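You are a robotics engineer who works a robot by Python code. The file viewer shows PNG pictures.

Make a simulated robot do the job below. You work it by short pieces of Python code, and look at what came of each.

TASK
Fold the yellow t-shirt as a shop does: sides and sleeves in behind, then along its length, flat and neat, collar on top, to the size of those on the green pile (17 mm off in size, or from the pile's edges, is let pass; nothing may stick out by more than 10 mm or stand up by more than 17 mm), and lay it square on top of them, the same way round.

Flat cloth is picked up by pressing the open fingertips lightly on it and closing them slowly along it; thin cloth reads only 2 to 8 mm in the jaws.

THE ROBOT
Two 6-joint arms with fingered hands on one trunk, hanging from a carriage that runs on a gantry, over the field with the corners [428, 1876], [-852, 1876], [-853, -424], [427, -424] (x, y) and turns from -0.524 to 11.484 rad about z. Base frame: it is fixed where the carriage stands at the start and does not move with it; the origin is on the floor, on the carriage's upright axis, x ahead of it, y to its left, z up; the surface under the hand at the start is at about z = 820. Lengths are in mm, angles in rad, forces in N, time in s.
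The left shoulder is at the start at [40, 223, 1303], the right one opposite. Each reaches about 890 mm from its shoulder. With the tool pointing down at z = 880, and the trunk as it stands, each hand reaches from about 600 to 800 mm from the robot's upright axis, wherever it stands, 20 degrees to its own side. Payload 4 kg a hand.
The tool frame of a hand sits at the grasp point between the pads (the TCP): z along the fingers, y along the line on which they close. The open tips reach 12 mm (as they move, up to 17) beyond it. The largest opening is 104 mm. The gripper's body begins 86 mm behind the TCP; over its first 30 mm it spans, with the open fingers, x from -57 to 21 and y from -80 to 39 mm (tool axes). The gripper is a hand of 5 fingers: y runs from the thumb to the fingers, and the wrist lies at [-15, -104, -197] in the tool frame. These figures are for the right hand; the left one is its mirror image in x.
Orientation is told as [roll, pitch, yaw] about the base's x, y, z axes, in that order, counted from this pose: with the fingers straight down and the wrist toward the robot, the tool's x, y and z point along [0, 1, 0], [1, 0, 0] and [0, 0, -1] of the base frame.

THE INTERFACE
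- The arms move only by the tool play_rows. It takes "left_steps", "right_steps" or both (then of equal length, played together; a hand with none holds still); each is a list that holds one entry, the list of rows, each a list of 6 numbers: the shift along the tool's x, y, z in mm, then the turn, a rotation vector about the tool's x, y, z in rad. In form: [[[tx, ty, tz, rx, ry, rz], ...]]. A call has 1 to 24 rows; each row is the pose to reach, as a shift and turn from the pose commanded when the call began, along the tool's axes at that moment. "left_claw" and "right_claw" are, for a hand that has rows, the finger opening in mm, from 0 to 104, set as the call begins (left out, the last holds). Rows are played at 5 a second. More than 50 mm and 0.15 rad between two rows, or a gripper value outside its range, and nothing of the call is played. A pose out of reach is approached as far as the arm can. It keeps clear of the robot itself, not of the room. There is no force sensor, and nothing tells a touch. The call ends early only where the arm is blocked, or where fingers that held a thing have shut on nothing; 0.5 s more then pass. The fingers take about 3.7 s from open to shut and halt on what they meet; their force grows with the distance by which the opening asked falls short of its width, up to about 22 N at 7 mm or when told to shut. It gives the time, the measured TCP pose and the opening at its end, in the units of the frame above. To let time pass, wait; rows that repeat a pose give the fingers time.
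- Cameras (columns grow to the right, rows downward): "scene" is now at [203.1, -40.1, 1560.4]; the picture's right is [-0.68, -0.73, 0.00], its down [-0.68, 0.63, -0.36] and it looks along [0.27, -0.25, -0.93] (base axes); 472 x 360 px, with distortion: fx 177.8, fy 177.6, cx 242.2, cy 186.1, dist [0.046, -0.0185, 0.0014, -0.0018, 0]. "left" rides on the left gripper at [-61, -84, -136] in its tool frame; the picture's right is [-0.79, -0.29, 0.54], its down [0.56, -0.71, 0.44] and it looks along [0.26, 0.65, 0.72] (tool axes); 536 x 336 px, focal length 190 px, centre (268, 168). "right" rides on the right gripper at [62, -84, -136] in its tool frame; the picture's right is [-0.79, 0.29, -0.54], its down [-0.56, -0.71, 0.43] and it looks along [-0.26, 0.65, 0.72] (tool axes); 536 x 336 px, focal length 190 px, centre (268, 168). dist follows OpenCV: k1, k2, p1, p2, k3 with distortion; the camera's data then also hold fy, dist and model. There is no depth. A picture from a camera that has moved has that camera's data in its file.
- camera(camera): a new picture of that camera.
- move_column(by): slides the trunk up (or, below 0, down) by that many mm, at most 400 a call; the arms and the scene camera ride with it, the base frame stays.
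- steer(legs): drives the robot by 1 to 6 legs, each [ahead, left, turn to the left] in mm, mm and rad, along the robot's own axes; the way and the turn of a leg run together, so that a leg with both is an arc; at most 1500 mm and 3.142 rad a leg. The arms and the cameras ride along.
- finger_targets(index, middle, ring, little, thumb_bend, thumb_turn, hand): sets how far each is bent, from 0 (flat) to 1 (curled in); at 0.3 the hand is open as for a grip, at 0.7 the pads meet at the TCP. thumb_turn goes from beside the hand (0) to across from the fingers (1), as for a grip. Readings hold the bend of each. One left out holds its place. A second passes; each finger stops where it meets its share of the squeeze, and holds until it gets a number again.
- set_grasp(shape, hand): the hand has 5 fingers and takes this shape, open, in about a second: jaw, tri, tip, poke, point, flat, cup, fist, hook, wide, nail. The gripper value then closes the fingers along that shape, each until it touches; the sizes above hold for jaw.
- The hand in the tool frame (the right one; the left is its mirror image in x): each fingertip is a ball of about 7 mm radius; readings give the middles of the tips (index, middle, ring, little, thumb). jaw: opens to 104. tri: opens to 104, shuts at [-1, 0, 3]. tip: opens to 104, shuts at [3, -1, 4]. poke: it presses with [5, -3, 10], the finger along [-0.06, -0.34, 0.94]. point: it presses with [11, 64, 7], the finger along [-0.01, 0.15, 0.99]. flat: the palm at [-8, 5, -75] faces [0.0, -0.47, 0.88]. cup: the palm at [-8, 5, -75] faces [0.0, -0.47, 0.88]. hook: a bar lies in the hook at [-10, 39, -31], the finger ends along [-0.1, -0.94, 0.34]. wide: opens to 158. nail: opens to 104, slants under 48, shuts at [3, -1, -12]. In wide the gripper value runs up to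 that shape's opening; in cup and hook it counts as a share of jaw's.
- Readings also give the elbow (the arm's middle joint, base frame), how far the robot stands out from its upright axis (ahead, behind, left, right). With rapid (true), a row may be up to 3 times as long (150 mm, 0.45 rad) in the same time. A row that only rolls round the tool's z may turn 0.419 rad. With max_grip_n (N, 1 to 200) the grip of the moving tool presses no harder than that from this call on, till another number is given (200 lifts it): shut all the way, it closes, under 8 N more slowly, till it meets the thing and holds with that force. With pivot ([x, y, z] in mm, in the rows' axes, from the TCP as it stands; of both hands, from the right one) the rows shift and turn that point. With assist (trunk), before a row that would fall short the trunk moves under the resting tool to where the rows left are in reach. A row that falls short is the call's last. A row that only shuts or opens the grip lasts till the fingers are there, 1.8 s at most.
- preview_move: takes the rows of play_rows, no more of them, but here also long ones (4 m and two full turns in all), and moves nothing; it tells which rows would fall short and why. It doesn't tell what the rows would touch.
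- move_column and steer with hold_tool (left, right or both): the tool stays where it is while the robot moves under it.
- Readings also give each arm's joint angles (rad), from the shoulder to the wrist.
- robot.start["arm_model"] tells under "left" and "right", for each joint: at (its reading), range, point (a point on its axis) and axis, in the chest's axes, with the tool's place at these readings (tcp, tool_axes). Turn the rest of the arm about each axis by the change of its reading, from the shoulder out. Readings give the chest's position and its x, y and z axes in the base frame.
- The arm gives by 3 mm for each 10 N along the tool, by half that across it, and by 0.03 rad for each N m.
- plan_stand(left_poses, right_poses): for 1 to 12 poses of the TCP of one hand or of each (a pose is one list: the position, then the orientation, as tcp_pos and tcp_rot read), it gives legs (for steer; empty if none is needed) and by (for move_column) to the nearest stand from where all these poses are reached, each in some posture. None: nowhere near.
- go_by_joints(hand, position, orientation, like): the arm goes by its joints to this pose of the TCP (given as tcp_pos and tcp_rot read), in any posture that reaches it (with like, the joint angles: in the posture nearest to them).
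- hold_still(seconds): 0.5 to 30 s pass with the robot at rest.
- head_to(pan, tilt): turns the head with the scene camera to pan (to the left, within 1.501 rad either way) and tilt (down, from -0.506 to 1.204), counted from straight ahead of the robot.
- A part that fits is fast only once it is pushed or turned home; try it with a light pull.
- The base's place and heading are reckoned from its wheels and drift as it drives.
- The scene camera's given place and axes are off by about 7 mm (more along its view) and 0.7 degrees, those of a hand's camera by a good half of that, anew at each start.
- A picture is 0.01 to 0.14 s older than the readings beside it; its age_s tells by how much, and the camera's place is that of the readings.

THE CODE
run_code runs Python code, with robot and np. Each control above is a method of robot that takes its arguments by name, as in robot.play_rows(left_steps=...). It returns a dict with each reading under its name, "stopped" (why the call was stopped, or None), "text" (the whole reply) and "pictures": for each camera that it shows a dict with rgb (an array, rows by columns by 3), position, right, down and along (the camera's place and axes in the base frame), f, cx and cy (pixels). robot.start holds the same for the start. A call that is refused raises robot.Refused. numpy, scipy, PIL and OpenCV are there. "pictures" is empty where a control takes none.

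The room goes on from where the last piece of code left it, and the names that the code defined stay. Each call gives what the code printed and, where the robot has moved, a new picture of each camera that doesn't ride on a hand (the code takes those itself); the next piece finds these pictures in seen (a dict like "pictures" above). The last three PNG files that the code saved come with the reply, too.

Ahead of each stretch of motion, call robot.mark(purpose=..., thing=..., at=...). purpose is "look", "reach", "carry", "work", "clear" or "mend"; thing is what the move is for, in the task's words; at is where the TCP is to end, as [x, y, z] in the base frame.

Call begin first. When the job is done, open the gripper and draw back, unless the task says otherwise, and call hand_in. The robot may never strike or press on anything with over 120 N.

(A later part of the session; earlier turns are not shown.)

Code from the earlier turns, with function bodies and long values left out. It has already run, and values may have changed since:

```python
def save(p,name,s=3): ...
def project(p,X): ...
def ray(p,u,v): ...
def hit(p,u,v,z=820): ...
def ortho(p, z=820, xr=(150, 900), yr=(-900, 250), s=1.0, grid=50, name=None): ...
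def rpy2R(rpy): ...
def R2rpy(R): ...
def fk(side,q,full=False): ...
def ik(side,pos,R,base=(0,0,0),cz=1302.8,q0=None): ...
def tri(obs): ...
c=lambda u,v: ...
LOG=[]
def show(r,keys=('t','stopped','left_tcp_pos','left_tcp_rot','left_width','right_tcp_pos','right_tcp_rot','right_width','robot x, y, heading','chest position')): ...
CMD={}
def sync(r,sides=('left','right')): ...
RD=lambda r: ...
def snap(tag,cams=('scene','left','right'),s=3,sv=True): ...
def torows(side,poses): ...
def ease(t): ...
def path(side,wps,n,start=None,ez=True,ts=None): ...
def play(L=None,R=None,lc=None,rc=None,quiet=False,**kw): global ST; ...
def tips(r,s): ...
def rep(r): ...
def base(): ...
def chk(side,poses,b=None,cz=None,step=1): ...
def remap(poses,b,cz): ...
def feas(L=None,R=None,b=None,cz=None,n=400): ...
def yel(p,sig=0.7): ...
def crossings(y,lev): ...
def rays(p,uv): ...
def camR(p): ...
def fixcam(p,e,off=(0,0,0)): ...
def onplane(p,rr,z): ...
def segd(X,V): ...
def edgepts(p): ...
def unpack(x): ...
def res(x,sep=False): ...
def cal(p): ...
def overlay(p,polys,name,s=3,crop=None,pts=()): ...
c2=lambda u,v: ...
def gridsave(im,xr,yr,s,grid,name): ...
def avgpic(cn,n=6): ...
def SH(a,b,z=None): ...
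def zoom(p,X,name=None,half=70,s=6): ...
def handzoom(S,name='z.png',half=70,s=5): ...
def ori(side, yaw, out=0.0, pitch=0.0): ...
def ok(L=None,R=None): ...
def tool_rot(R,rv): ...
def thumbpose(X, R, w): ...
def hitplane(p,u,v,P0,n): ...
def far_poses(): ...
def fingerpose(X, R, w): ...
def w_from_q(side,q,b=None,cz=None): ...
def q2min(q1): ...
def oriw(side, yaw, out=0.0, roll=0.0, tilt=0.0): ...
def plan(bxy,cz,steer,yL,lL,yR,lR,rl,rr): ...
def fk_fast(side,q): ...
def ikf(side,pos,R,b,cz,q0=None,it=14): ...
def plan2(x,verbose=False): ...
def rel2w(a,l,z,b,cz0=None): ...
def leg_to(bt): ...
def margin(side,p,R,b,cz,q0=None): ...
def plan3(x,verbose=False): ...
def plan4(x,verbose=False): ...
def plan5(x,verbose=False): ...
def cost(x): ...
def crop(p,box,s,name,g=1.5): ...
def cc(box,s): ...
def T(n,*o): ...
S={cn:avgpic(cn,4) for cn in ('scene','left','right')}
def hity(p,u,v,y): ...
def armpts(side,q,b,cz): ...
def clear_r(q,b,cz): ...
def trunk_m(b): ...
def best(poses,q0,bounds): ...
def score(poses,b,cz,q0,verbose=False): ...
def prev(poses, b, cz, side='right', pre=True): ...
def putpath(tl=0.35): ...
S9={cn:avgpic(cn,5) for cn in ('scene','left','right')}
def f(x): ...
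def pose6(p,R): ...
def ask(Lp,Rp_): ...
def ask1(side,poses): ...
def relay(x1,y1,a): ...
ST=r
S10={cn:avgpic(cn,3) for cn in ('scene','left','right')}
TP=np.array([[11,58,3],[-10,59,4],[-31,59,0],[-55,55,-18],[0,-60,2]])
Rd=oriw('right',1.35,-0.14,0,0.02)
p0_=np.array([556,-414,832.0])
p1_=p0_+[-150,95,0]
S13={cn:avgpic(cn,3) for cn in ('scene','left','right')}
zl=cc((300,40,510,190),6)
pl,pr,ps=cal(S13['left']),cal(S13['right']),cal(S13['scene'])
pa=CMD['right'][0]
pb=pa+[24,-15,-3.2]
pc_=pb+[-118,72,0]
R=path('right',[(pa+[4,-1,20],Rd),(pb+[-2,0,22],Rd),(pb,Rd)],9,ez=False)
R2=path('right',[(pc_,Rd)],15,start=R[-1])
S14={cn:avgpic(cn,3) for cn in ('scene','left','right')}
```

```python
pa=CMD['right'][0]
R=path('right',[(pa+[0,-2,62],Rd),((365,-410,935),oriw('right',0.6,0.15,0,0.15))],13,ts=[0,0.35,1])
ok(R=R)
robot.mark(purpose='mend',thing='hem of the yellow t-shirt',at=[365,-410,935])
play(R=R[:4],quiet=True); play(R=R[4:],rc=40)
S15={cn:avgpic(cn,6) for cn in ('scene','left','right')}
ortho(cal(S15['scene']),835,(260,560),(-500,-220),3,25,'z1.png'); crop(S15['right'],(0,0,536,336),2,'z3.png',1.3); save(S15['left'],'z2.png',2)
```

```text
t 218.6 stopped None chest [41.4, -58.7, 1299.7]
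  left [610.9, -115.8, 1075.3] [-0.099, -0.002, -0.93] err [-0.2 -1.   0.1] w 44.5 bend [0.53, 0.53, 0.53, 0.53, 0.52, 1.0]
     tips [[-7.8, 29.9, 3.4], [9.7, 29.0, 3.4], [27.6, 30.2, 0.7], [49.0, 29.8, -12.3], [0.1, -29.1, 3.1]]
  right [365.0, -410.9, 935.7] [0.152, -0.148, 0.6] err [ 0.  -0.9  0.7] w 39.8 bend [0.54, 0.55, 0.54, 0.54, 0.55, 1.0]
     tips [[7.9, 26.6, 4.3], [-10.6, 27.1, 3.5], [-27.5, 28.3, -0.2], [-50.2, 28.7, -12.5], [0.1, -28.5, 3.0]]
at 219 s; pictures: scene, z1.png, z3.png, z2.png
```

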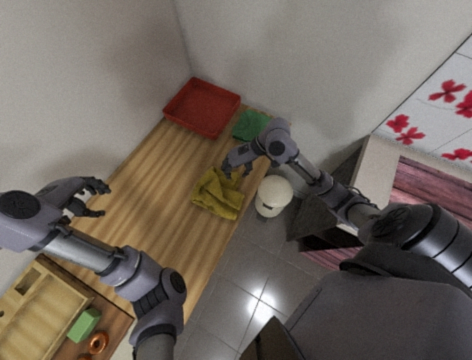

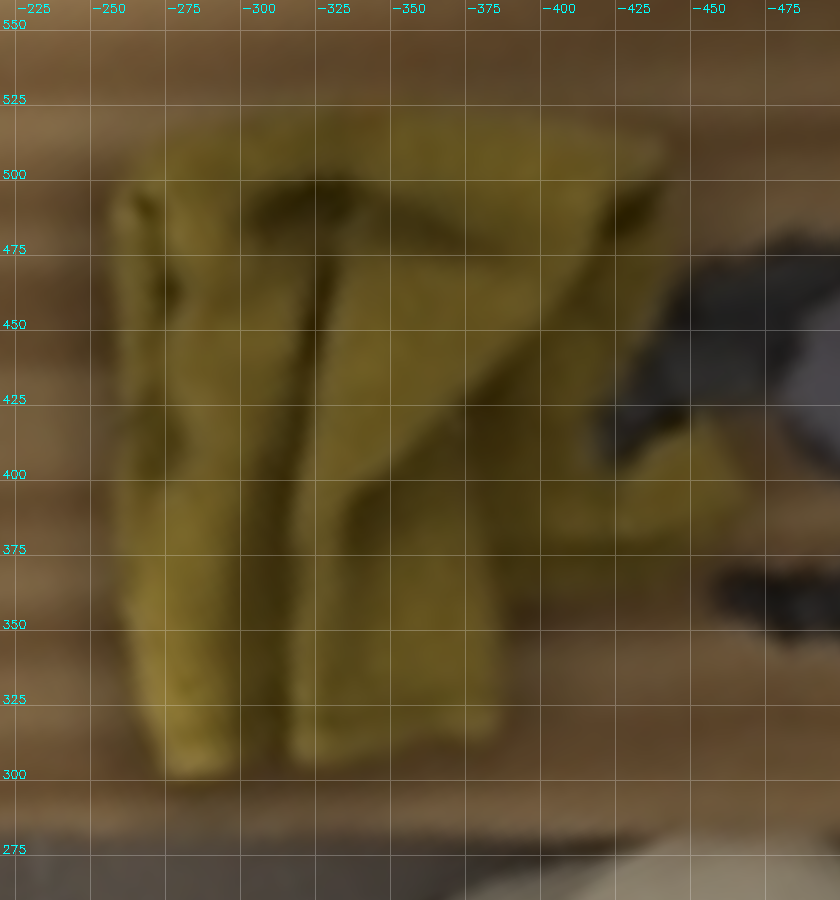

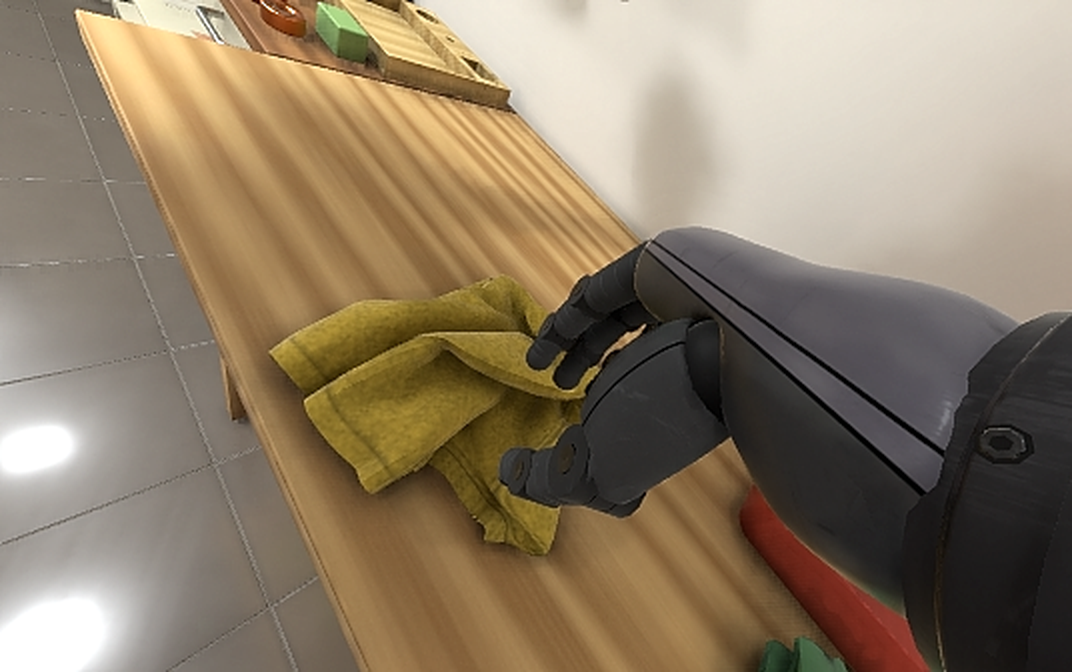

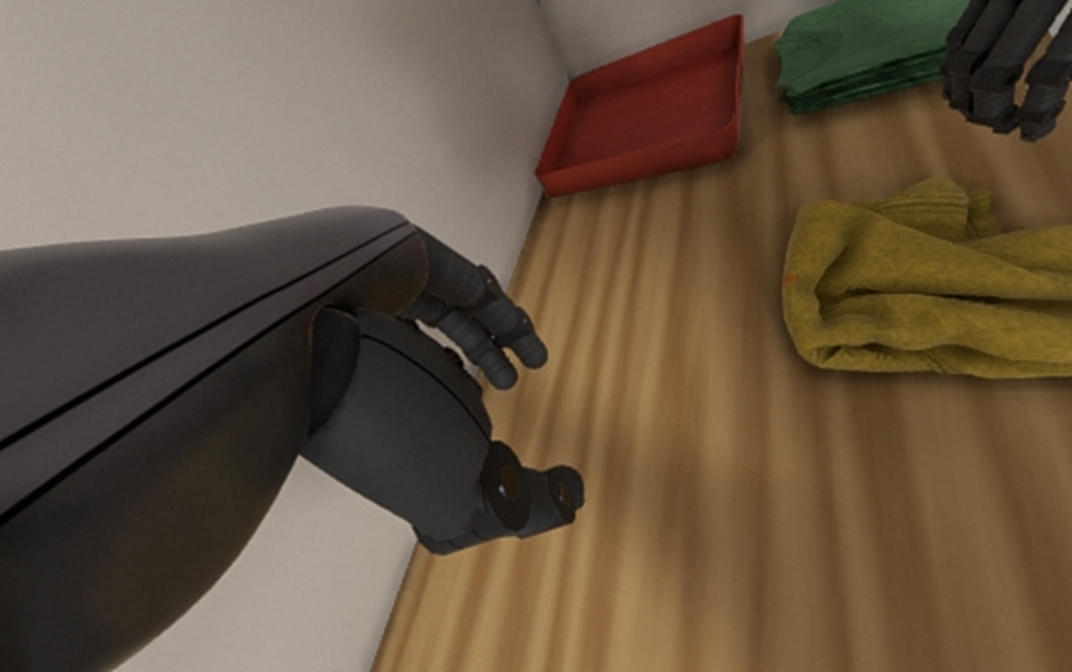

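```python
def amarg(side,p_,R_,b,cz,q):
    q,e,_=ikf(side,p_,R_,b,cz,q,it=30)
    P,A=armpts(side,q,b,cz); sg=1 if side=='right' else -1
    he=P[4]+80*sg*A[4]; wall=he[1]-42*np.sqrt(max(0,1-A[4][1]**2))+860
    wall=min(wall,P[2][1]-85+860)
    ez=P[2][2]-75-(935 if (P[2][0]<60 and P[2][1]<-320) else (850 if P[2][0]>200 else 0))
    ms=[(q[1]-q2min(q[0]))*400,(q[3]-0.45)*150,(2.45-q[3])*150,(q[5]+2.0)*300,(2.95-abs(q[6]))*200,(-q[5]-0.2)*200,wall-8,ez]
    return min(ms)-e,q,P,ms
def show(side,poses,b,cz,q=None):
    q=np.array(q if q is not None else [0.6,-0.1,0,1.3,0.2,-1.4,0])
    for p_,R_ in poses:
        m,q,P,ms=amarg(side,p_,R_,b,cz,q); print(side[0],np.round(p_),np.round(q,2),'m',round(m),'lim',int(np.argmin(ms)),'elb',np.round(P[2]),'wr',np.round(P[4]))
LG=[((316,-286,836),oriw('left',-0.4,0.15,0,0.3)),((325,-190,880),oriw('left',-0.3,0.1,0,0.3)),((570,-225,1045),oriw('left',-0.1,0.1,0,0.1))]
RG=[((365,-410,935),oriw('right',0.6,0.15,0,0.15)),((333,-372,831),oriw('right',0.5,0.1,0,0.2)),((570,-465,1045),oriw('right',0.1,0.1,0,0.1))]
for b in [(-170,-330,0.0),(-200,-325,0.0),(-180,-290,-0.1)]:
    print(b); show('left',LG,b,1300); show('right',RG,b,1300)
LL=[LG[2],((775,-228,835),oriw('left',-0.1,0.05,0,-0.1))]; RL=[RG[2],((775,-470,835),oriw('right',0.1,0.05,0,-0.1))]
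for b in [(110,-350,0.0),(130,-350,0)]:
    print(b); show('left',LL,b,1300); show('right',RL,b,1300)
```

```text
(-170, -330, 0.0)
l [ 316 -286  836] [-0.06 -0.47  0.    1.86  0.16 -1.04 -0.62] m -111 lim 0 elb [-119. -262.  991.] wr [ 189. -184.  989.]
l [ 325 -190  880] [-0.04 -0.26  0.    2.03  0.18 -1.14 -0.41] m -28 lim 0 elb [-113. -196.  967.] wr [ 185. -110. 1035.]
l [ 570 -225 1045] [ 0.92 -0.26  0.    1.09 -0.11 -1.27  0.07] m 35 lim 0 elb [ 153. -196. 1123.] wr [ 451. -178. 1228.]
r [ 365 -410  935] [ 0.29 -0.31  0.    1.87  0.23 -1.56 -0.49] m -47 lim 0 elb [  -6. -449.  995.] wr [ 281. -521. 1110.]
r [ 333 -372  831] [ 0.05 -0.45  0.    1.76  0.1  -1.14 -0.62] m -103 lim 0 elb [ -84. -404.  992.] wr [ 226. -470. 1001.]
r [ 570 -465 1045] [ 0.92 -0.21  0.    1.12 -0.06 -1.3   0.04] m 58 lim 0 elb [ 156. -483. 1119.] wr [ 451. -512. 1228.]
(-200, -325, 0.0)
l [ 316 -286  836] [ 0.02 -0.44  0.    1.76  0.16 -1.01 -0.58] m -100 lim 0 elb [-122. -249.  990.] wr [ 189. -184.  989.]
l [ 325 -190  880] [ 0.04 -0.25  0.    1.93  0.17 -1.12 -0.39] m -25 lim 0 elb [-116. -188.  968.] wr [ 185. -110. 1035.]
l [ 570 -225 1045] [ 1.04 -0.24  0.    0.86 -0.09 -1.16  0.1 ] m 42 lim 0 elb [ 143. -185. 1157.] wr [ 451. -178. 1228.]
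r [ 365 -410  935] [ 0.37 -0.26  0.    1.76  0.28 -1.51 -0.47] m -24 lim 0 elb [ -11. -460. 1001.] wr [ 281. -521. 1110.]
r [ 333 -372  831] [ 0.14 -0.39  0.    1.67  0.12 -1.12 -0.58] m -82 lim 0 elb [ -87. -416.  990.] wr [ 226. -470. 1001.]
r [ 570 -465 1045] [ 1.02 -0.18  0.    0.91 -0.02 -1.19  0.04] m 69 lim 1 elb [ 145. -488. 1150.] wr [ 451. -512. 1228.]
(-180, -290, -0.1)
l [ 316 -286  836] [-0.07 -0.48  0.    1.85  0.08 -0.96 -0.54] m -117 lim 0 elb [-124. -232.  994.] wr [ 189. -184.  989.]
l [ 325 -190  880] [-0.07 -0.29  0.    2.04  0.09 -1.09 -0.34] m -40 lim 0 elb [-119. -171.  969.] wr [ 185. -110. 1035.]
l [ 570 -225 1045] [ 0.9  -0.22  0.    1.13 -0.15 -1.29  0.14] m 51 lim 0 elb [ 156. -176. 1116.] wr [ 451. -178. 1228.]
r [ 365 -410  935] [ 0.37 -0.29  0.    1.76  0.3  -1.56 -0.55] m -38 lim 0 elb [  -6. -432. 1004.] wr [ 281. -521. 1110.]
r [ 333 -372  831] [ 0.12 -0.42  0.    1.69  0.17 -1.18 -0.68] m -90 lim 0 elb [ -80. -384.  991.] wr [ 226. -470. 1001.]
r [ 570 -465 1045] [ 1.03 -0.23  0.    0.9  -0.   -1.2  -0.02] m 49 lim 0 elb [ 146. -469. 1153.] wr [ 451. -512. 1228.]
(110, -350, 0.0)
l [ 570 -225 1045] [ 0.28 -0.69  0.    2.26 -0.47 -1.72 -0.41] m -198 lim 0 elb [ 252. -345. 1052.] wr [ 451. -178. 1228.]
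l [ 775 -228  835] [ 0.66 -0.24  0.    0.96 -0.17 -1.08  0.05] m 29 lim 0 elb [ 379. -209. 1054.] wr [ 694. -195. 1041.]
r [ 570 -465 1045] [ 0.27 -0.74  0.    2.25 -0.51 -1.69 -0.44] m -219 lim 0 elb [ 246. -341. 1063.] wr [ 451. -512. 1228.]
r [ 775 -470  835] [ 0.66 -0.24  0.    0.95 -0.17 -1.08  0.05] m 28 lim 0 elb [ 379. -490. 1055.] wr [ 694. -503. 1041.]
(130, -350, 0)
l [ 570 -225 1045] [ 0.23 -0.75  0.    2.32 -0.51 -1.72 -0.48] m -224 lim 0 elb [ 258. -362. 1062.] wr [ 451. -178. 1228.]
l [ 775 -228  835] [ 0.58 -0.25  0.    1.08 -0.18 -1.13  0.03] m 11 lim 0 elb [ 379. -214. 1039.] wr [ 694. -195. 1041.]
r [ 570 -465 1045] [ 0.22 -0.81  0.    2.3  -0.55 -1.68 -0.51] m -248 lim 0 elb [ 252. -324. 1075.] wr [ 451. -512. 1228.]
r [ 775 -470  835] [ 0.58 -0.26  0.    1.08 -0.18 -1.13  0.03] m 10 lim 0 elb [ 379. -485. 1039.] wr [ 694. -503. 1041.]
at 219 s; pictures: none, as the robot has not moved
```

```python
LG=[((316,-286,836),oriw('left',-0.4,0.15,0,0.3)),((325,-190,880),oriw('left',-0.3,0.1,0,0.25)),((400,-215,1010),oriw('left',-0.1,0.1,0,0.1))]
RG=[((365,-410,935),oriw('right',0.6,0.15,0,0.15)),((333,-372,831),oriw('right',0.5,0.1,0,0.2)),((400,-455,1010),oriw('right',0.1,0.1,0,0.1))]
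for b,cz in [((-385,-328,0.0),1230),((-400,-328,0.0),1300),((-420,-328,0.0),1230),((-380,-328,0.0),1300)]:
    print(b,cz); show('left',LG,b,cz); show('right',RG,b,cz)
# what stands on the counter: rays of the last wide picture
p=cal(S9['scene'])
for uv in [(1322,462),(1416,480),(1325,610),(1416,100),(1350,30)]: print(uv,np.round(hit(p,*c(*uv),925)),np.round(hity(p,*c(*uv),-860)))
ps=[cal(q['scene']) for q in (S,S9,S10)]
T('tile corner',(ps[0],*c(1055,243)),(ps[1],*c(992,372)),(ps[2],*c(1116,398)))
T('flower',(ps[0],*c(1168,222)),(ps[1],*c(1093,366)),(ps[2],*c(1232,408)))
```

```text
(-385, -328, 0.0) 1230
l [ 316 -286  836] [ 0.62 -0.28  0.    1.16  0.22 -0.93 -0.36] m 9 lim 0 elb [-128. -198.  978.] wr [ 189. -184.  989.]
l [ 325 -190  880] [ 0.65 -0.15  0.    1.29  0.19 -1.09 -0.25] m 65 lim 0 elb [-115. -155.  977.] wr [ 192. -113. 1043.]
l [ 400 -215 1010] [ 1.14 -0.21  0.    0.77 -0.05 -1.17  0.09] m 48 lim 1 elb [ -26. -178. 1118.] wr [ 281. -168. 1193.]
r [ 365 -410  935] [ 1.04 -0.14  0.    0.8   0.42 -1.2  -0.48] m 53 lim 1 elb [ -36. -501. 1083.] wr [ 281. -521. 1110.]
r [ 333 -372  831] [ 0.77 -0.25  0.    0.94  0.23 -0.96 -0.43] m 1 lim 7 elb [ -92. -466. 1011.] wr [ 226. -470. 1001.]
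r [ 400 -455 1010] [ 1.14 -0.19  0.    0.79 -0.03 -1.18  0.07] m 50 lim 1 elb [ -26. -486. 1116.] wr [ 281. -502. 1193.]
(-400, -328, 0.0) 1300
l [ 316 -286  836] [ 0.7  -0.23  0.    0.81  0.34 -0.67 -0.47] m 37 lim 0 elb [-121. -184. 1064.] wr [ 189. -184.  989.]
l [ 325 -190  880] [ 0.67 -0.13  0.    1.03  0.25 -0.86 -0.32] m 76 lim 0 elb [-123. -148. 1052.] wr [ 192. -113. 1043.]
l [ 400 -215 1010] [ 1.19 -0.2   0.    0.45 -0.04 -0.89  0.1 ] m 0 lim 1 elb [ -35. -173. 1203.] wr [ 281. -168. 1193.]
r [ 365 -410  935] [ 1.19 -0.12  0.    0.31  0.54 -0.89 -0.66] m -36 lim 1 elb [ -32. -508. 1200.] wr [ 275. -523. 1112.]
r [ 333 -372  831] [ 1.02 -0.21  0.    0.25  0.47 -0.55 -0.65] m -30 lim 1 elb [ -57. -480. 1150.] wr [ 225. -470. 1001.]
r [ 400 -455 1010] [ 1.18 -0.18  0.    0.48 -0.02 -0.91  0.07] m 4 lim 1 elb [ -35. -491. 1198.] wr [ 281. -502. 1193.]
(-420, -328, 0.0) 1230
l [ 316 -286  836] [ 0.76 -0.24  0.    0.92  0.27 -0.83 -0.38] m 37 lim 0 elb [-129. -188. 1008.] wr [ 189. -184.  989.]
l [ 325 -190  880] [ 0.77 -0.13  0.    1.08  0.22 -1.   -0.27] m 85 lim 0 elb [-121. -149. 1006.] wr [ 192. -113. 1043.]
l [ 400 -215 1010] [ 1.52 -0.19  0.    0.2   0.01 -0.74  0.11] m -48 lim 1 elb [ -41. -170. 1244.] wr [ 275. -167. 1260.]
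r [ 365 -410  935] [ 6.49 -0.15  0.    0.2   0.29 -1.52 -6.52] m -1723 lim 4 elb [-279. -500.  904.] wr [-199. -513.  596.]
r [ 333 -372  831] [ 6.99 -0.04  0.    0.96  3.6  -5.32 -9.97] m -1541 lim 4 elb [-133. -536.  989.] wr [ 173. -473. 1018.]
r [ 400 -455 1010] [ 7.48  0.02  0.    0.7   3.28 -5.14 -9.49] m -1473 lim 4 elb [ -49. -558. 1133.] wr [ 252. -502. 1211.]
(-380, -328, 0.0) 1300
l [ 316 -286  836] [ 0.61 -0.25  0.    0.97  0.3  -0.74 -0.45] m 18 lim 0 elb [-125. -189. 1043.] wr [ 189. -184.  989.]
l [ 325 -190  880] [ 0.6  -0.13  0.    1.16  0.23 -0.92 -0.31] m 62 lim 0 elb [-123. -151. 1035.] wr [ 192. -113. 1043.]
l [ 400 -215 1010] [ 1.05 -0.21  0.    0.73 -0.06 -1.04  0.08] m 43 lim 1 elb [ -33. -177. 1158.] wr [ 281. -168. 1193.]
r [ 365 -410  935] [ 1.01 -0.14  0.    0.66  0.46 -1.04 -0.58] m 31 lim 1 elb [ -36. -504. 1143.] wr [ 281. -521. 1110.]
r [ 333 -372  831] [ 0.79 -0.23  0.    0.69  0.32 -0.75 -0.53] m 36 lim 1 elb [ -81. -473. 1085.] wr [ 226. -470. 1001.]
r [ 400 -455 1010] [ 1.04 -0.19  0.    0.75 -0.04 -1.05  0.06] m 45 lim 1 elb [ -33. -486. 1156.] wr [ 281. -502. 1193.]
(1322, 462) [-483. -847.  925.] [-496. -860.  912.]
(1416, 480) [-602. -859.  925.] [-603. -860.  924.]
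(1325, 610) [-472. -628.  925.] [-830. -860.  564.]
(1416, 100) [ -747. -1810.   925.] [-211. -860. 1300.]
(1350, 30) [ -642. -2025.   925.] [-131. -860. 1330.]
tile corner [ -52.4 -881.1  906.4] [[-0.4, -0.0], [0.1, -0.1], [0.3, 0.3]]
flower [-157.6 -861.3  973.8] [[-0.4, -0.0], [0.2, 0.3], [0.2, -0.3]]
at 219 s; pictures: none, as the robot has not moved
```

```python
qs=[q for q in LOG if q['cam']=='scene' and q['tag'] in('s25','s26','s0')]
print([q['tag'] for q in qs])
box=[[(-480,-660,z),(-30,-660,z),(-30,-30,z),(-480,-30,z)] for z in (915,1100)]
for i,q in enumerate(qs[:2]): overlay(cal(q),box,f'z{i+1}.png',2)
overlay(cal(S15['scene']),box,'z3.png',2)
```

```text
['s0', 's25', 's26']
at 219 s; pictures: z1.png, z2.png, z3.png
```

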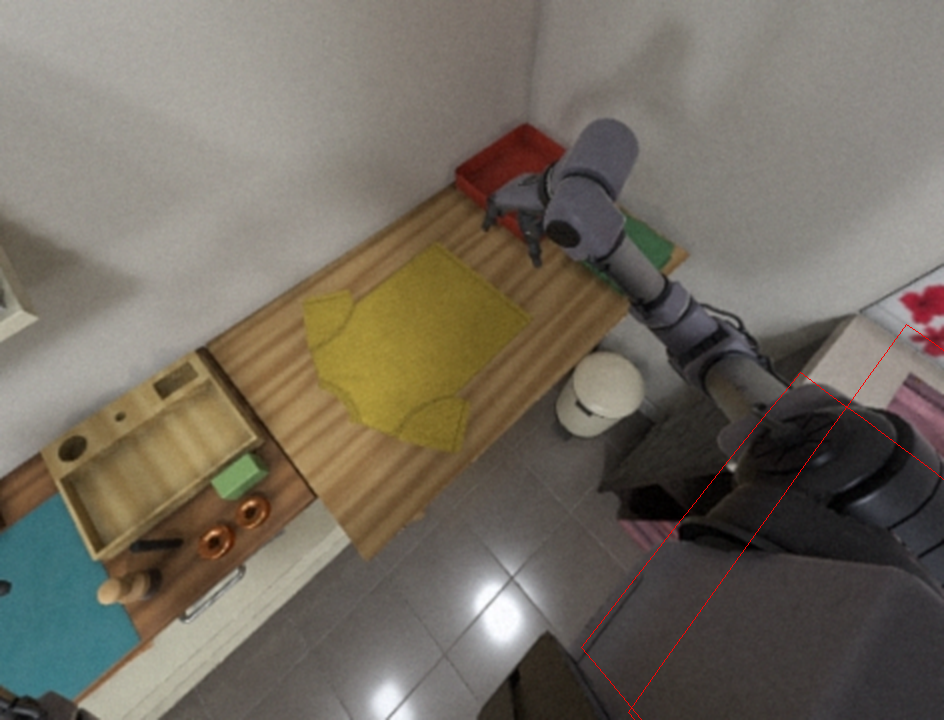

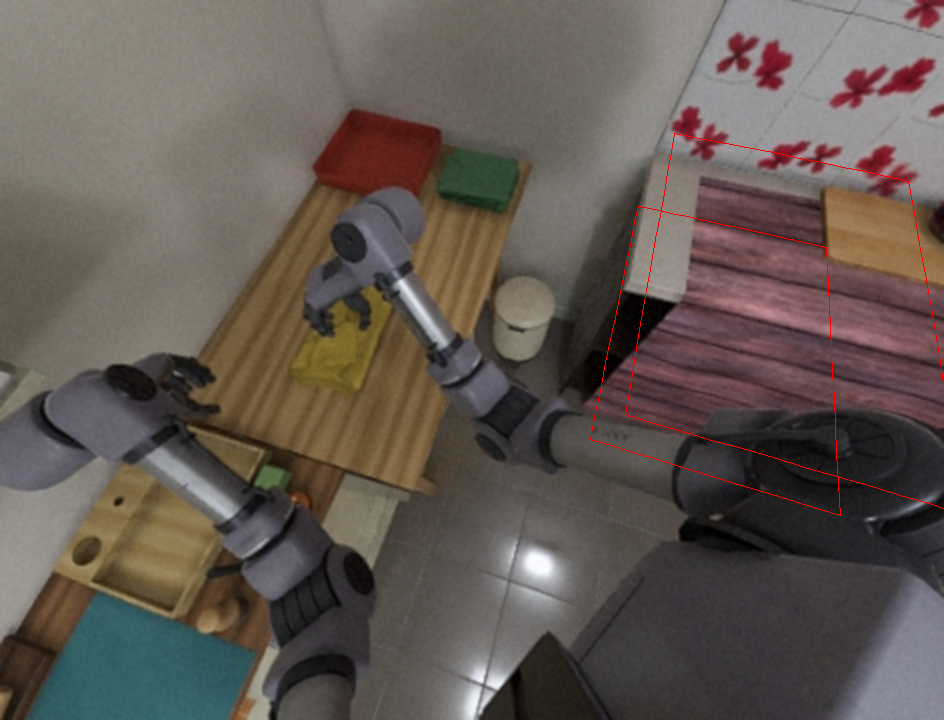

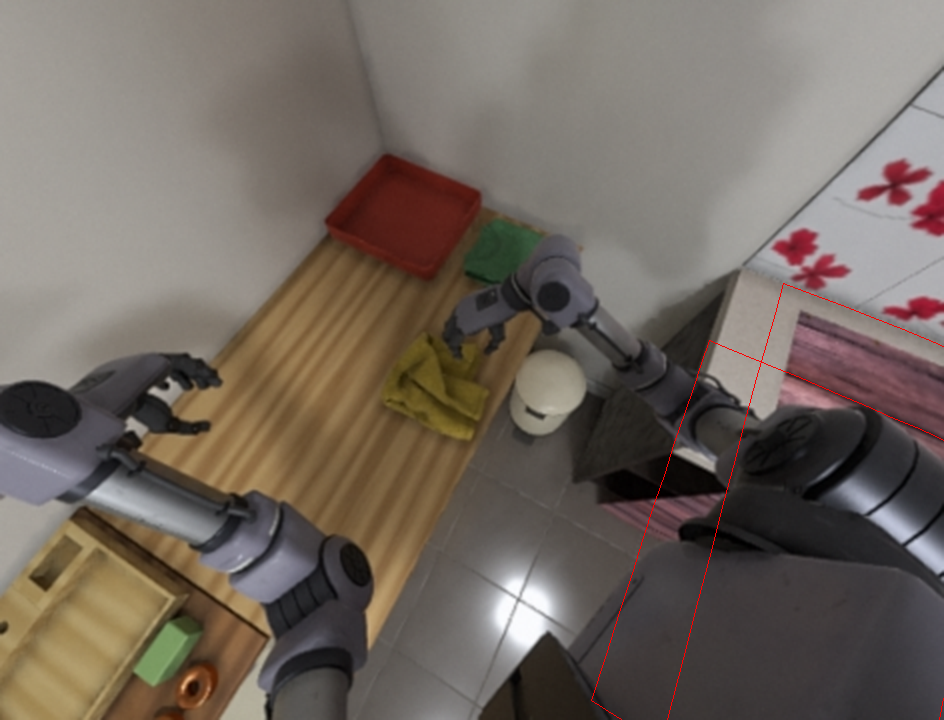

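```python
robot.mark(purpose='mend',thing='hem of the yellow t-shirt',at=[308,-280,890])
r=robot.steer(legs=[leg_to((-380,-330,0.0))],hold_tool='right'); ST=r; sync(r); rep(r); print(base())
assert r['stopped'] is None
RLg=oriw('left',-0.4,0.15,0,0.3)
L=path('left',[((270,-240,960),oriw('left',-0.45,0.15,0,0.2)),((303,-278,890),RLg)],11)
ok(L=L); play(L=L,lc=38)
S16={cn:avgpic(cn,6) for cn in ('scene','left','right')}
save(S16['scene'],'z1.png',2); crop(S16['right'],(0,0,536,336),2,'z3.png',1.3); crop(S16['left'],(0,0,536,336),2,'z2.png',1.5)
```

```text
t 229.1 stopped None chest [-375.0, -328.8, 1299.7]
  left [182.2, -198.0, 1075.3] [-0.099, -0.002, -0.599] err [0. 0. 0.] w 44.5 bend [0.53, 0.53, 0.53, 0.53, 0.52, 1.0]
     tips [[-7.8, 29.9, 3.4], [9.7, 29.0, 3.4], [27.6, 30.2, 0.7], [49.0, 29.8, -12.3], [0.1, -29.1, 3.1]]
  right [367.6, -407.5, 935.3] [0.147, -0.147, 0.6] err [0. 0. 0.] w 39.8 bend [0.54, 0.55, 0.54, 0.54, 0.55, 1.0]
     tips [[7.9, 26.6, 4.3], [-10.6, 27.1, 3.5], [-27.5, 28.3, -0.2], [-50.2, 28.7, -12.5], [0.1, -28.5, 3.0]]
(-374.2, -328.8, 0.005)
t 231.8 stopped None chest [-375.2, -328.9, 1299.7]
  left [302.5, -278.4, 889.9] [-0.154, -0.299, -0.398] err [-0.5 -0.4 -0.1] w 37.8 bend [0.55, 0.55, 0.56, 0.56, 0.56, 1.0]
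     tips [[-8.0, 25.9, 4.8], [10.5, 26.0, 4.0], [27.7, 25.9, -0.2], [49.8, 26.8, -11.2], [-0.8, -27.1, 3.4]]
  right [367.2, -407.4, 935.1] [0.147, -0.147, 0.6] err [-0.4  0.1 -0.2] w 39.8 bend [0.54, 0.55, 0.54, 0.54, 0.55, 1.0]
     tips [[7.9, 26.6, 4.3], [-10.6, 27.1, 3.5], [-27.5, 28.3, -0.2], [-50.2, 28.7, -12.5], [0.1, -28.5, 3.0]]
at 232 s; pictures: scene, z1.png, z3.png, z2.png
```

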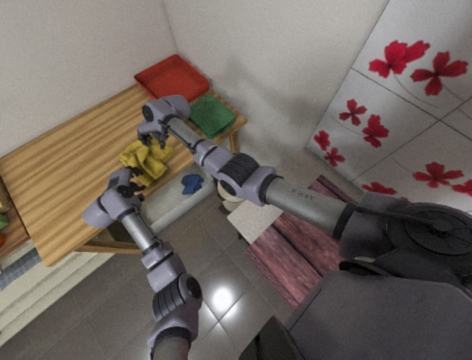

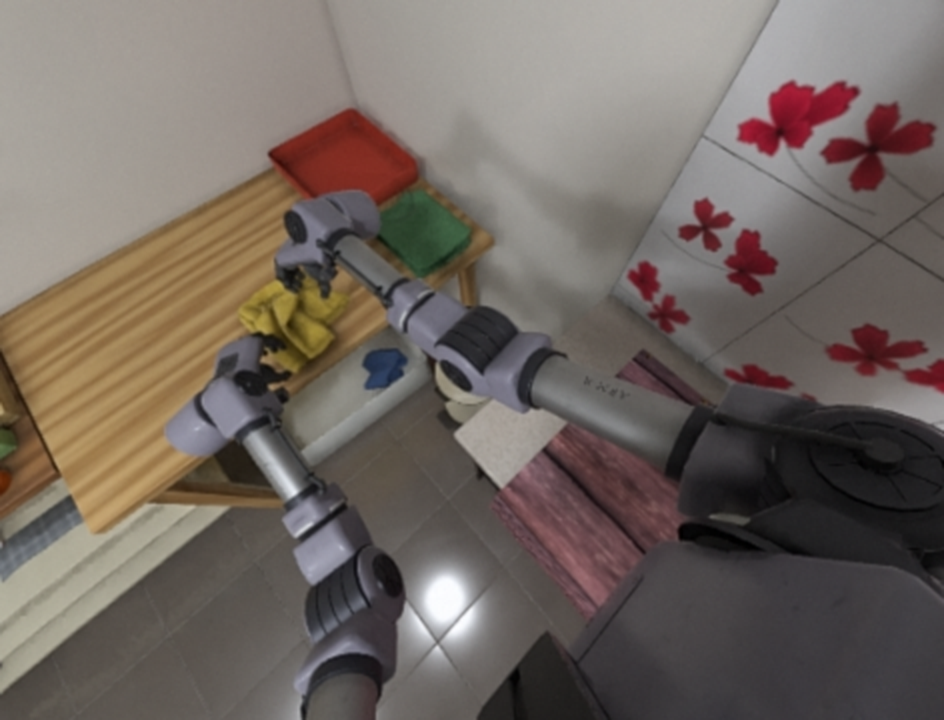

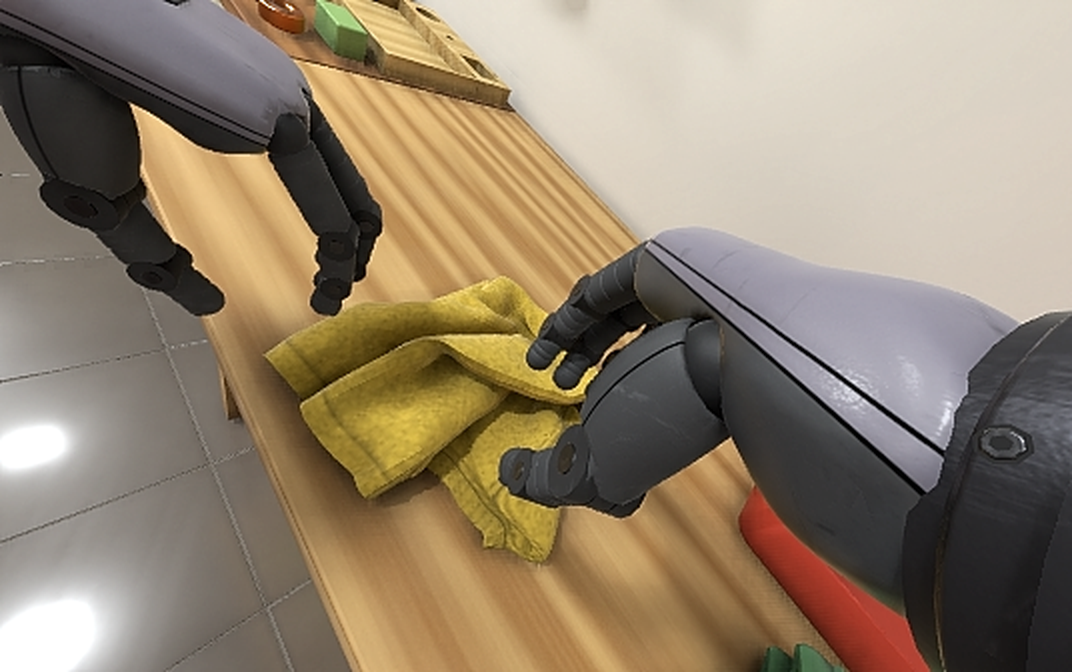

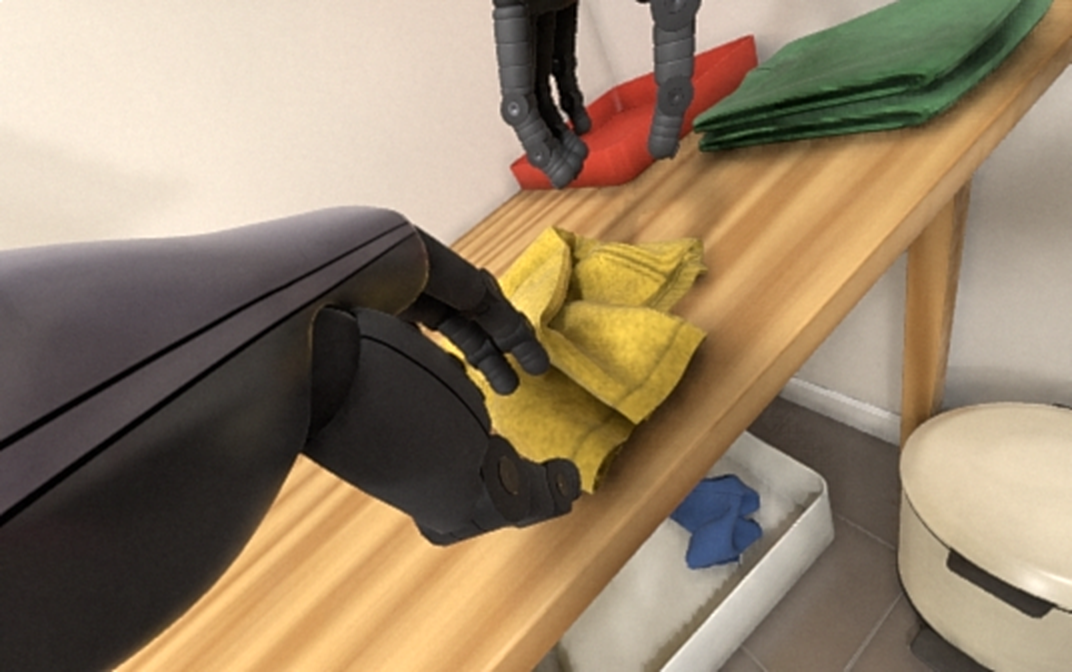

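```python
crop(S16['left'],(240,130,370,260),8,'z2.png',1.5); crop(S16['right'],(120,140,250,260),8,'z3.png',1.5)
```

```text
at 232 s; pictures: z2.png, z3.png
```

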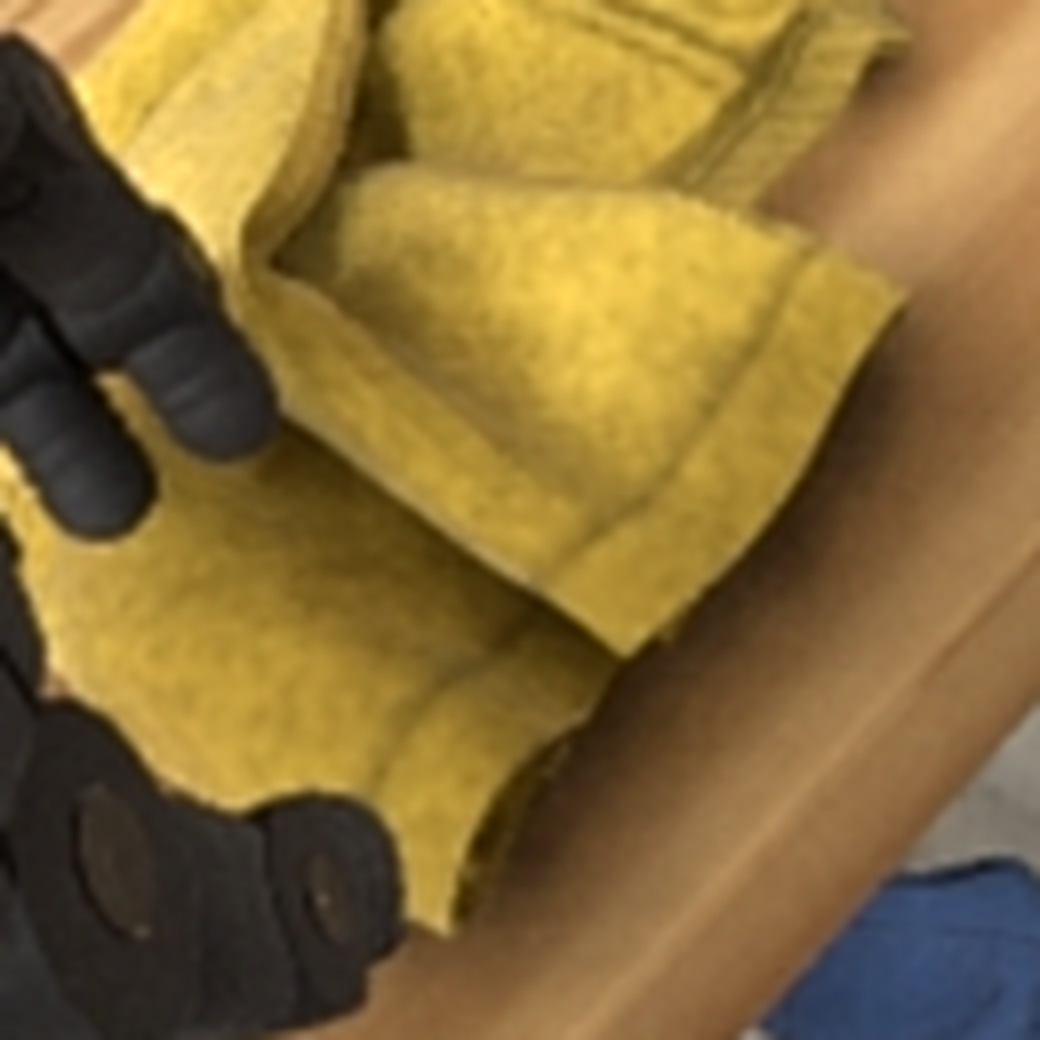

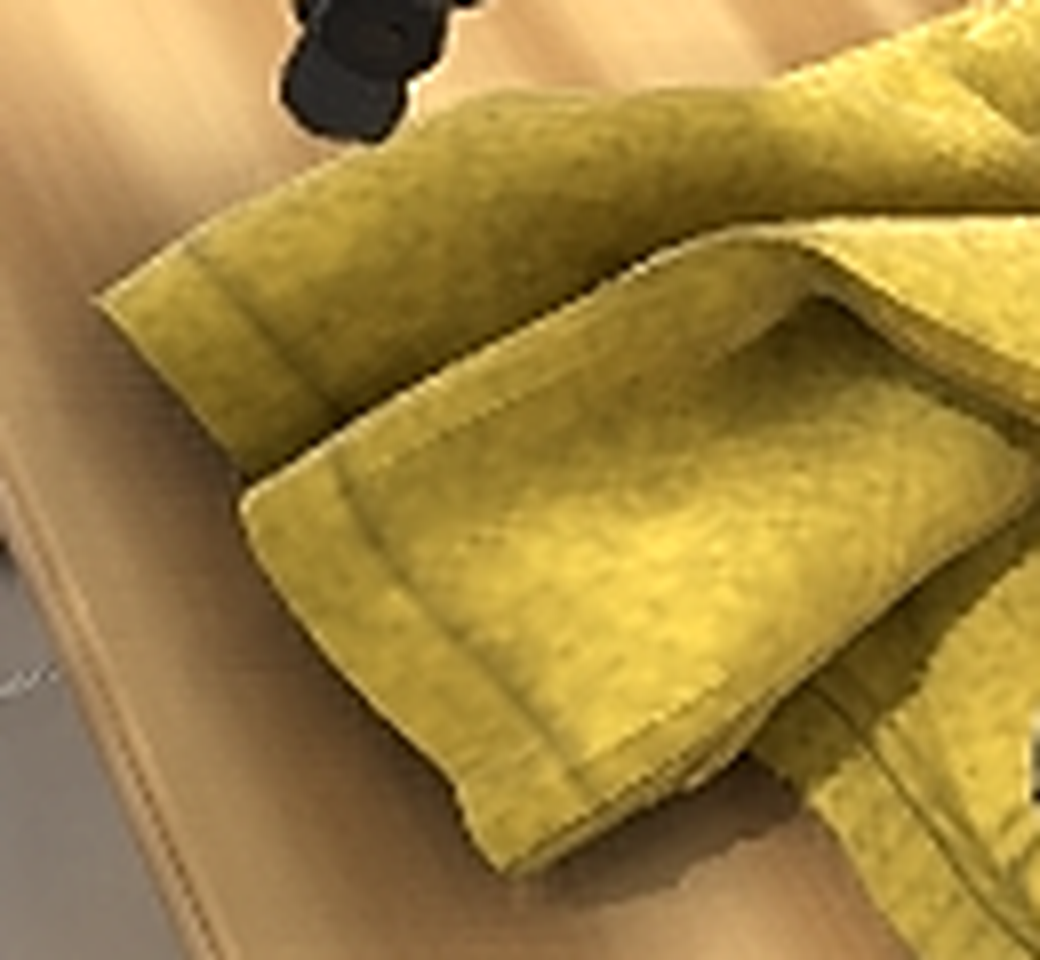

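```python
zl=cc((240,130,370,260),8); zr=cc((120,140,250,260),8); pl,pr=cal(S16['left']),cal(S16['right'])
T('R flap corner',(pl,*zl(908,298)),(pr,*zr(510,872)))
T('R flap stitch',(pl,*zl(815,245)),(pr,*zr(600,805)))
T('R crease corner',(pl,*zl(625,655)),(pr,*zr(243,505)))
T('R crease stitch',(pl,*zl(540,585)),(pr,*zr(335,455)))
T('L top corner',(pl,*zl(447,935)),(pr,*zr(95,300)))
T('L stitch',(pl,*zl(440,680)),(pr,*zr(290,355)))
T('L hem edge',(pl,*zl(530,755)),(pr,*zr(190,410)))
T('collar pt',(pl,*zl(910,35)),(pr,*c2(487,547)))
print(np.round(tips(ST,'left'),1))
q=[x for x in LOG if x['tag']=='s0' and x['cam']=='scene'][0]
ortho(cal(q),822,(300,880),(-480,120),1.5,50,'z1.png');
```

```text
R flap corner [ 319.  -384.5  829. ] [[0.5, 0.1], [0.3, -0.5]]
R flap stitch [ 331.7 -383.4  836. ] [[1.0, 0.1], [0.6, -0.9]]
R crease corner [ 310.3 -316.4  828.8] [[1.3, 0.3], [0.7, -1.0]]
R crease stitch [ 322.9 -316.1  835.1] [[1.6, 0.4], [0.8, -1.2]]
L top corner [ 304.1 -274.2  825.8] [[-0.1, -0.1], [-0.0, 0.1]]
L stitch [ 323.5 -297.2  835.1] [[1.4, 0.4], [0.7, -1.1]]
L hem edge [ 309.7 -298.2  828.9] [[1.5, 0.4], [0.8, -1.1]]
collar pt [ 367.8 -445.8  820.3] [[0.2, 0.0], [0.1, -0.2]]
[[ 322.9 -296.4  894.2]
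 [ 330.7 -279.7  892.2]
 [ 337.  -263.2  893.7]
 [ 344.9 -241.   901.1]
 [ 279.  -269.9  878.8]]
at 232 s; pictures: z1.png
```

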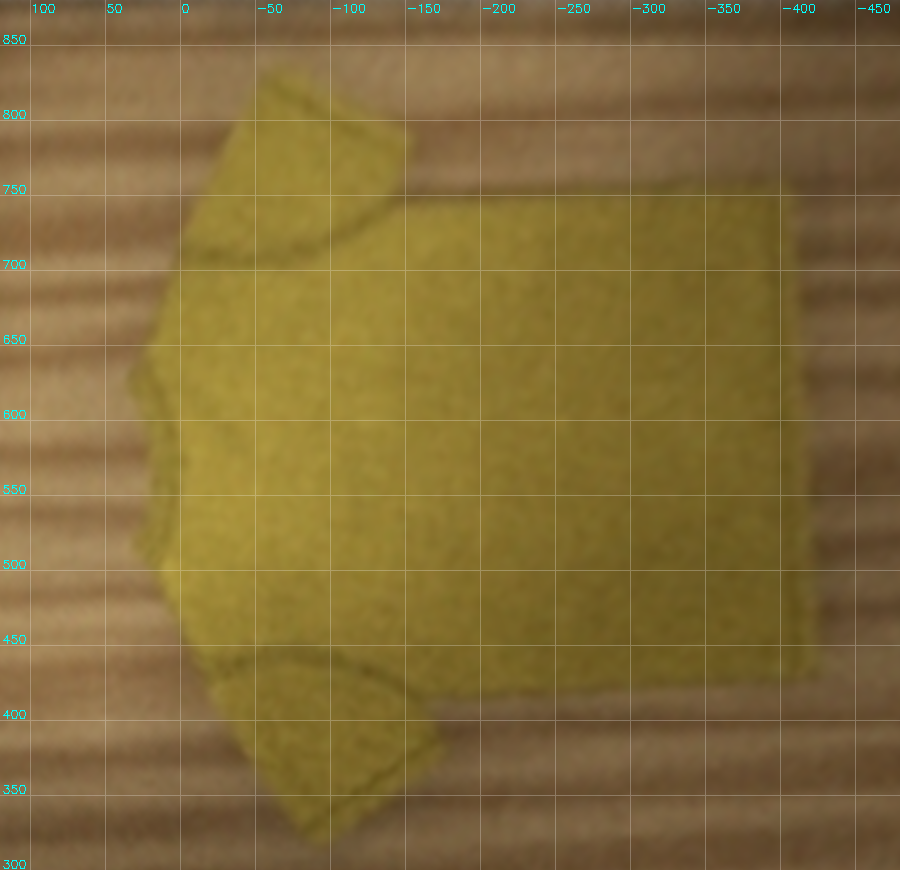

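```python
overlay(pr,[], 'z1.png',4,crop=(200,400,900,800),pts=list(tips(ST,'left')))
overlay(pl,[], 'z2.png',4,crop=(900,100,1500,500),pts=list(tips(ST,'right')))
ps=cal(S16['scene']); crop(S16['scene'],(112,132,182,192),14,'z3.png',1.4)
```

```text
at 232 s; pictures: z1.png, z2.png, z3.png
```

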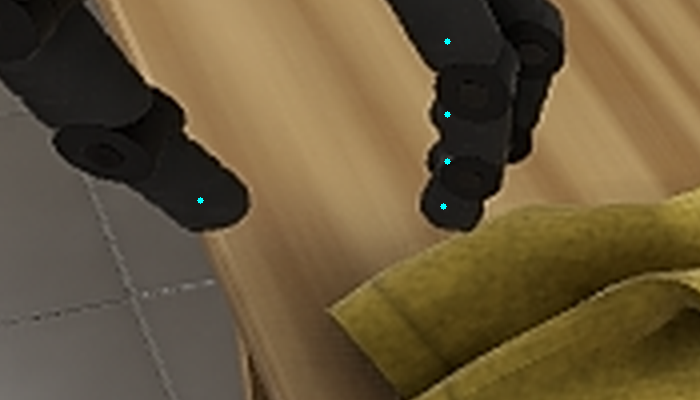

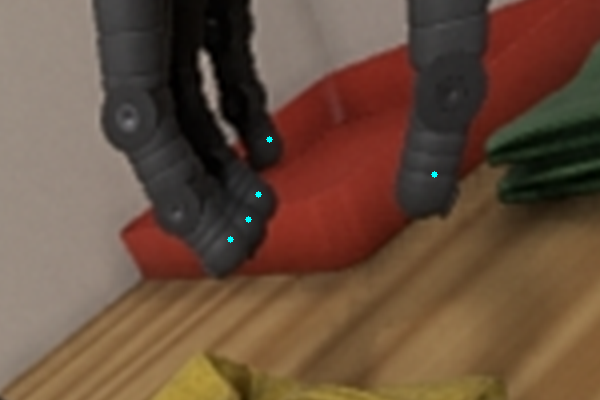

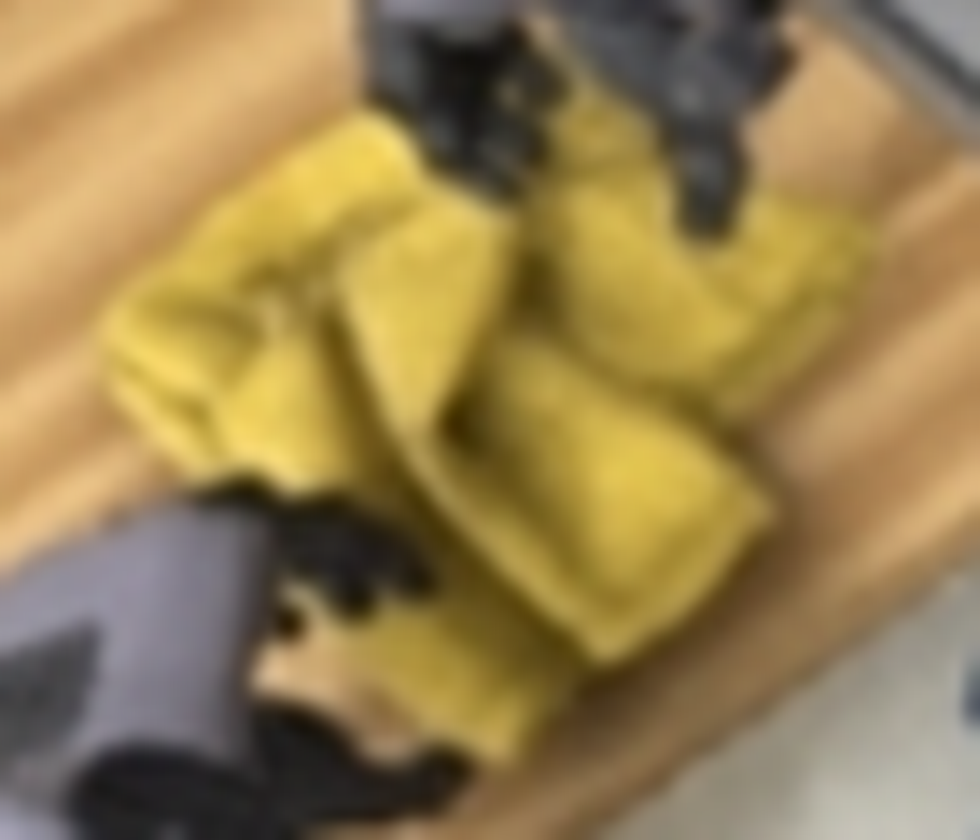

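```python
def pinpose(side,F,yaw,lean,w,dz):
    # fingers' middle at F, thumb dz lower
    d=w+14; tl_=float(np.clip(np.arcsin(np.clip((dz+0.7)/d,-1,1)),-0.3,0.3))
    R_=oriw(side,yaw,lean,0,tl_)
    return (np.asarray(F,float)-R_@np.array([0,max(w/2+6.5,7.5),4.0]),R_)
FL=np.array([328,-288,829.5]); FR=np.array([338,-370,828.0])
aL=pinpose('left',FL,-0.42,0.06,37.8,2.0); aR=pinpose('right',FR,0.45,0.08,39.8,1.0)
print(aL[0],aR[0])
L=path('left',[(aL[0]+[-3,1,25],aL[1]),aL],12); R=path('right',[((335,-388,885),aR[1]),aR],12)
print(feas(L,R)); show('left',[aL],base(),1300); show('right',[aR],base(),1300)
```

```text
[ 304.74684035 -277.35309091  832.1634363 ] [ 314.26566052 -381.81999297  831.15101504]
every row is in reach
l [ 305. -277.  832.] [ 0.68 -0.29  0.    0.88  0.03 -0.92 -0.3 ] m 11 lim 0 elb [-103. -204. 1064.] wr [ 211. -206. 1022.]
r [ 314. -382.  831.] [ 0.75 -0.26  0.    0.78  0.1  -0.92 -0.34] m 31 lim 0 elb [ -84. -462. 1078.] wr [ 228. -458. 1023.]
at 232 s; pictures: scene
```

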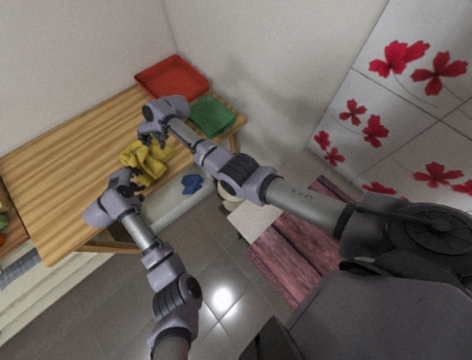

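```python
robot.mark(purpose='mend',thing='hem of the yellow t-shirt',at=[float(v) for v in aR[0]])
play(L,R)
print(np.round(tips(ST,'left'),1)); print(np.round(tips(ST,'right'),1))
S17={cn:avgpic(cn,3) for cn in ('left','right')}
crop(S17['left'],(170,100,400,300),5,'z2.png',1.6); crop(S17['right'],(130,100,360,300),5,'z3.png',1.6)
```

```text
t 234.5 stopped None chest [-374.6, -328.9, 1299.9]
  left [306.0, -277.1, 833.9] [-0.063, -0.054, -0.421] err [1.3 0.3 1.7] w 37.8 bend [0.56, 0.56, 0.56, 0.56, 0.56, 1.0]
     tips [[-8.0, 25.9, 4.8], [10.5, 26.0, 4.0], [27.7, 25.9, -0.2], [49.8, 26.8, -11.2], [-0.8, -27.1, 3.4]]
  right [316.9, -381.8, 835.7] [0.079, -0.038, 0.45] err [2.6 0.  4.5] w 40.2 bend [0.54, 0.55, 0.54, 0.54, 0.55, 1.0]
     tips [[7.9, 26.6, 4.3], [-10.6, 27.1, 3.5], [-27.5, 28.3, -0.2], [-50.2, 28.7, -12.5], [0.1, -28.5, 3.0]]
[[ 326.4 -295.3  831. ]
 [ 334.1 -278.5  830.7]
 [ 341.  -262.5  833.8]
 [ 350.6 -241.9  843.4]
 [ 281.1 -267.   829.1]]
[[ 337.4 -362.8  833.1]
 [ 345.9 -379.2  832.4]
 [ 354.4 -394.2  834.8]
 [ 364.6 -415.4  845.3]
 [ 291.2 -393.8  831.6]]
at 234 s; pictures: scene, z2.png, z3.png
```

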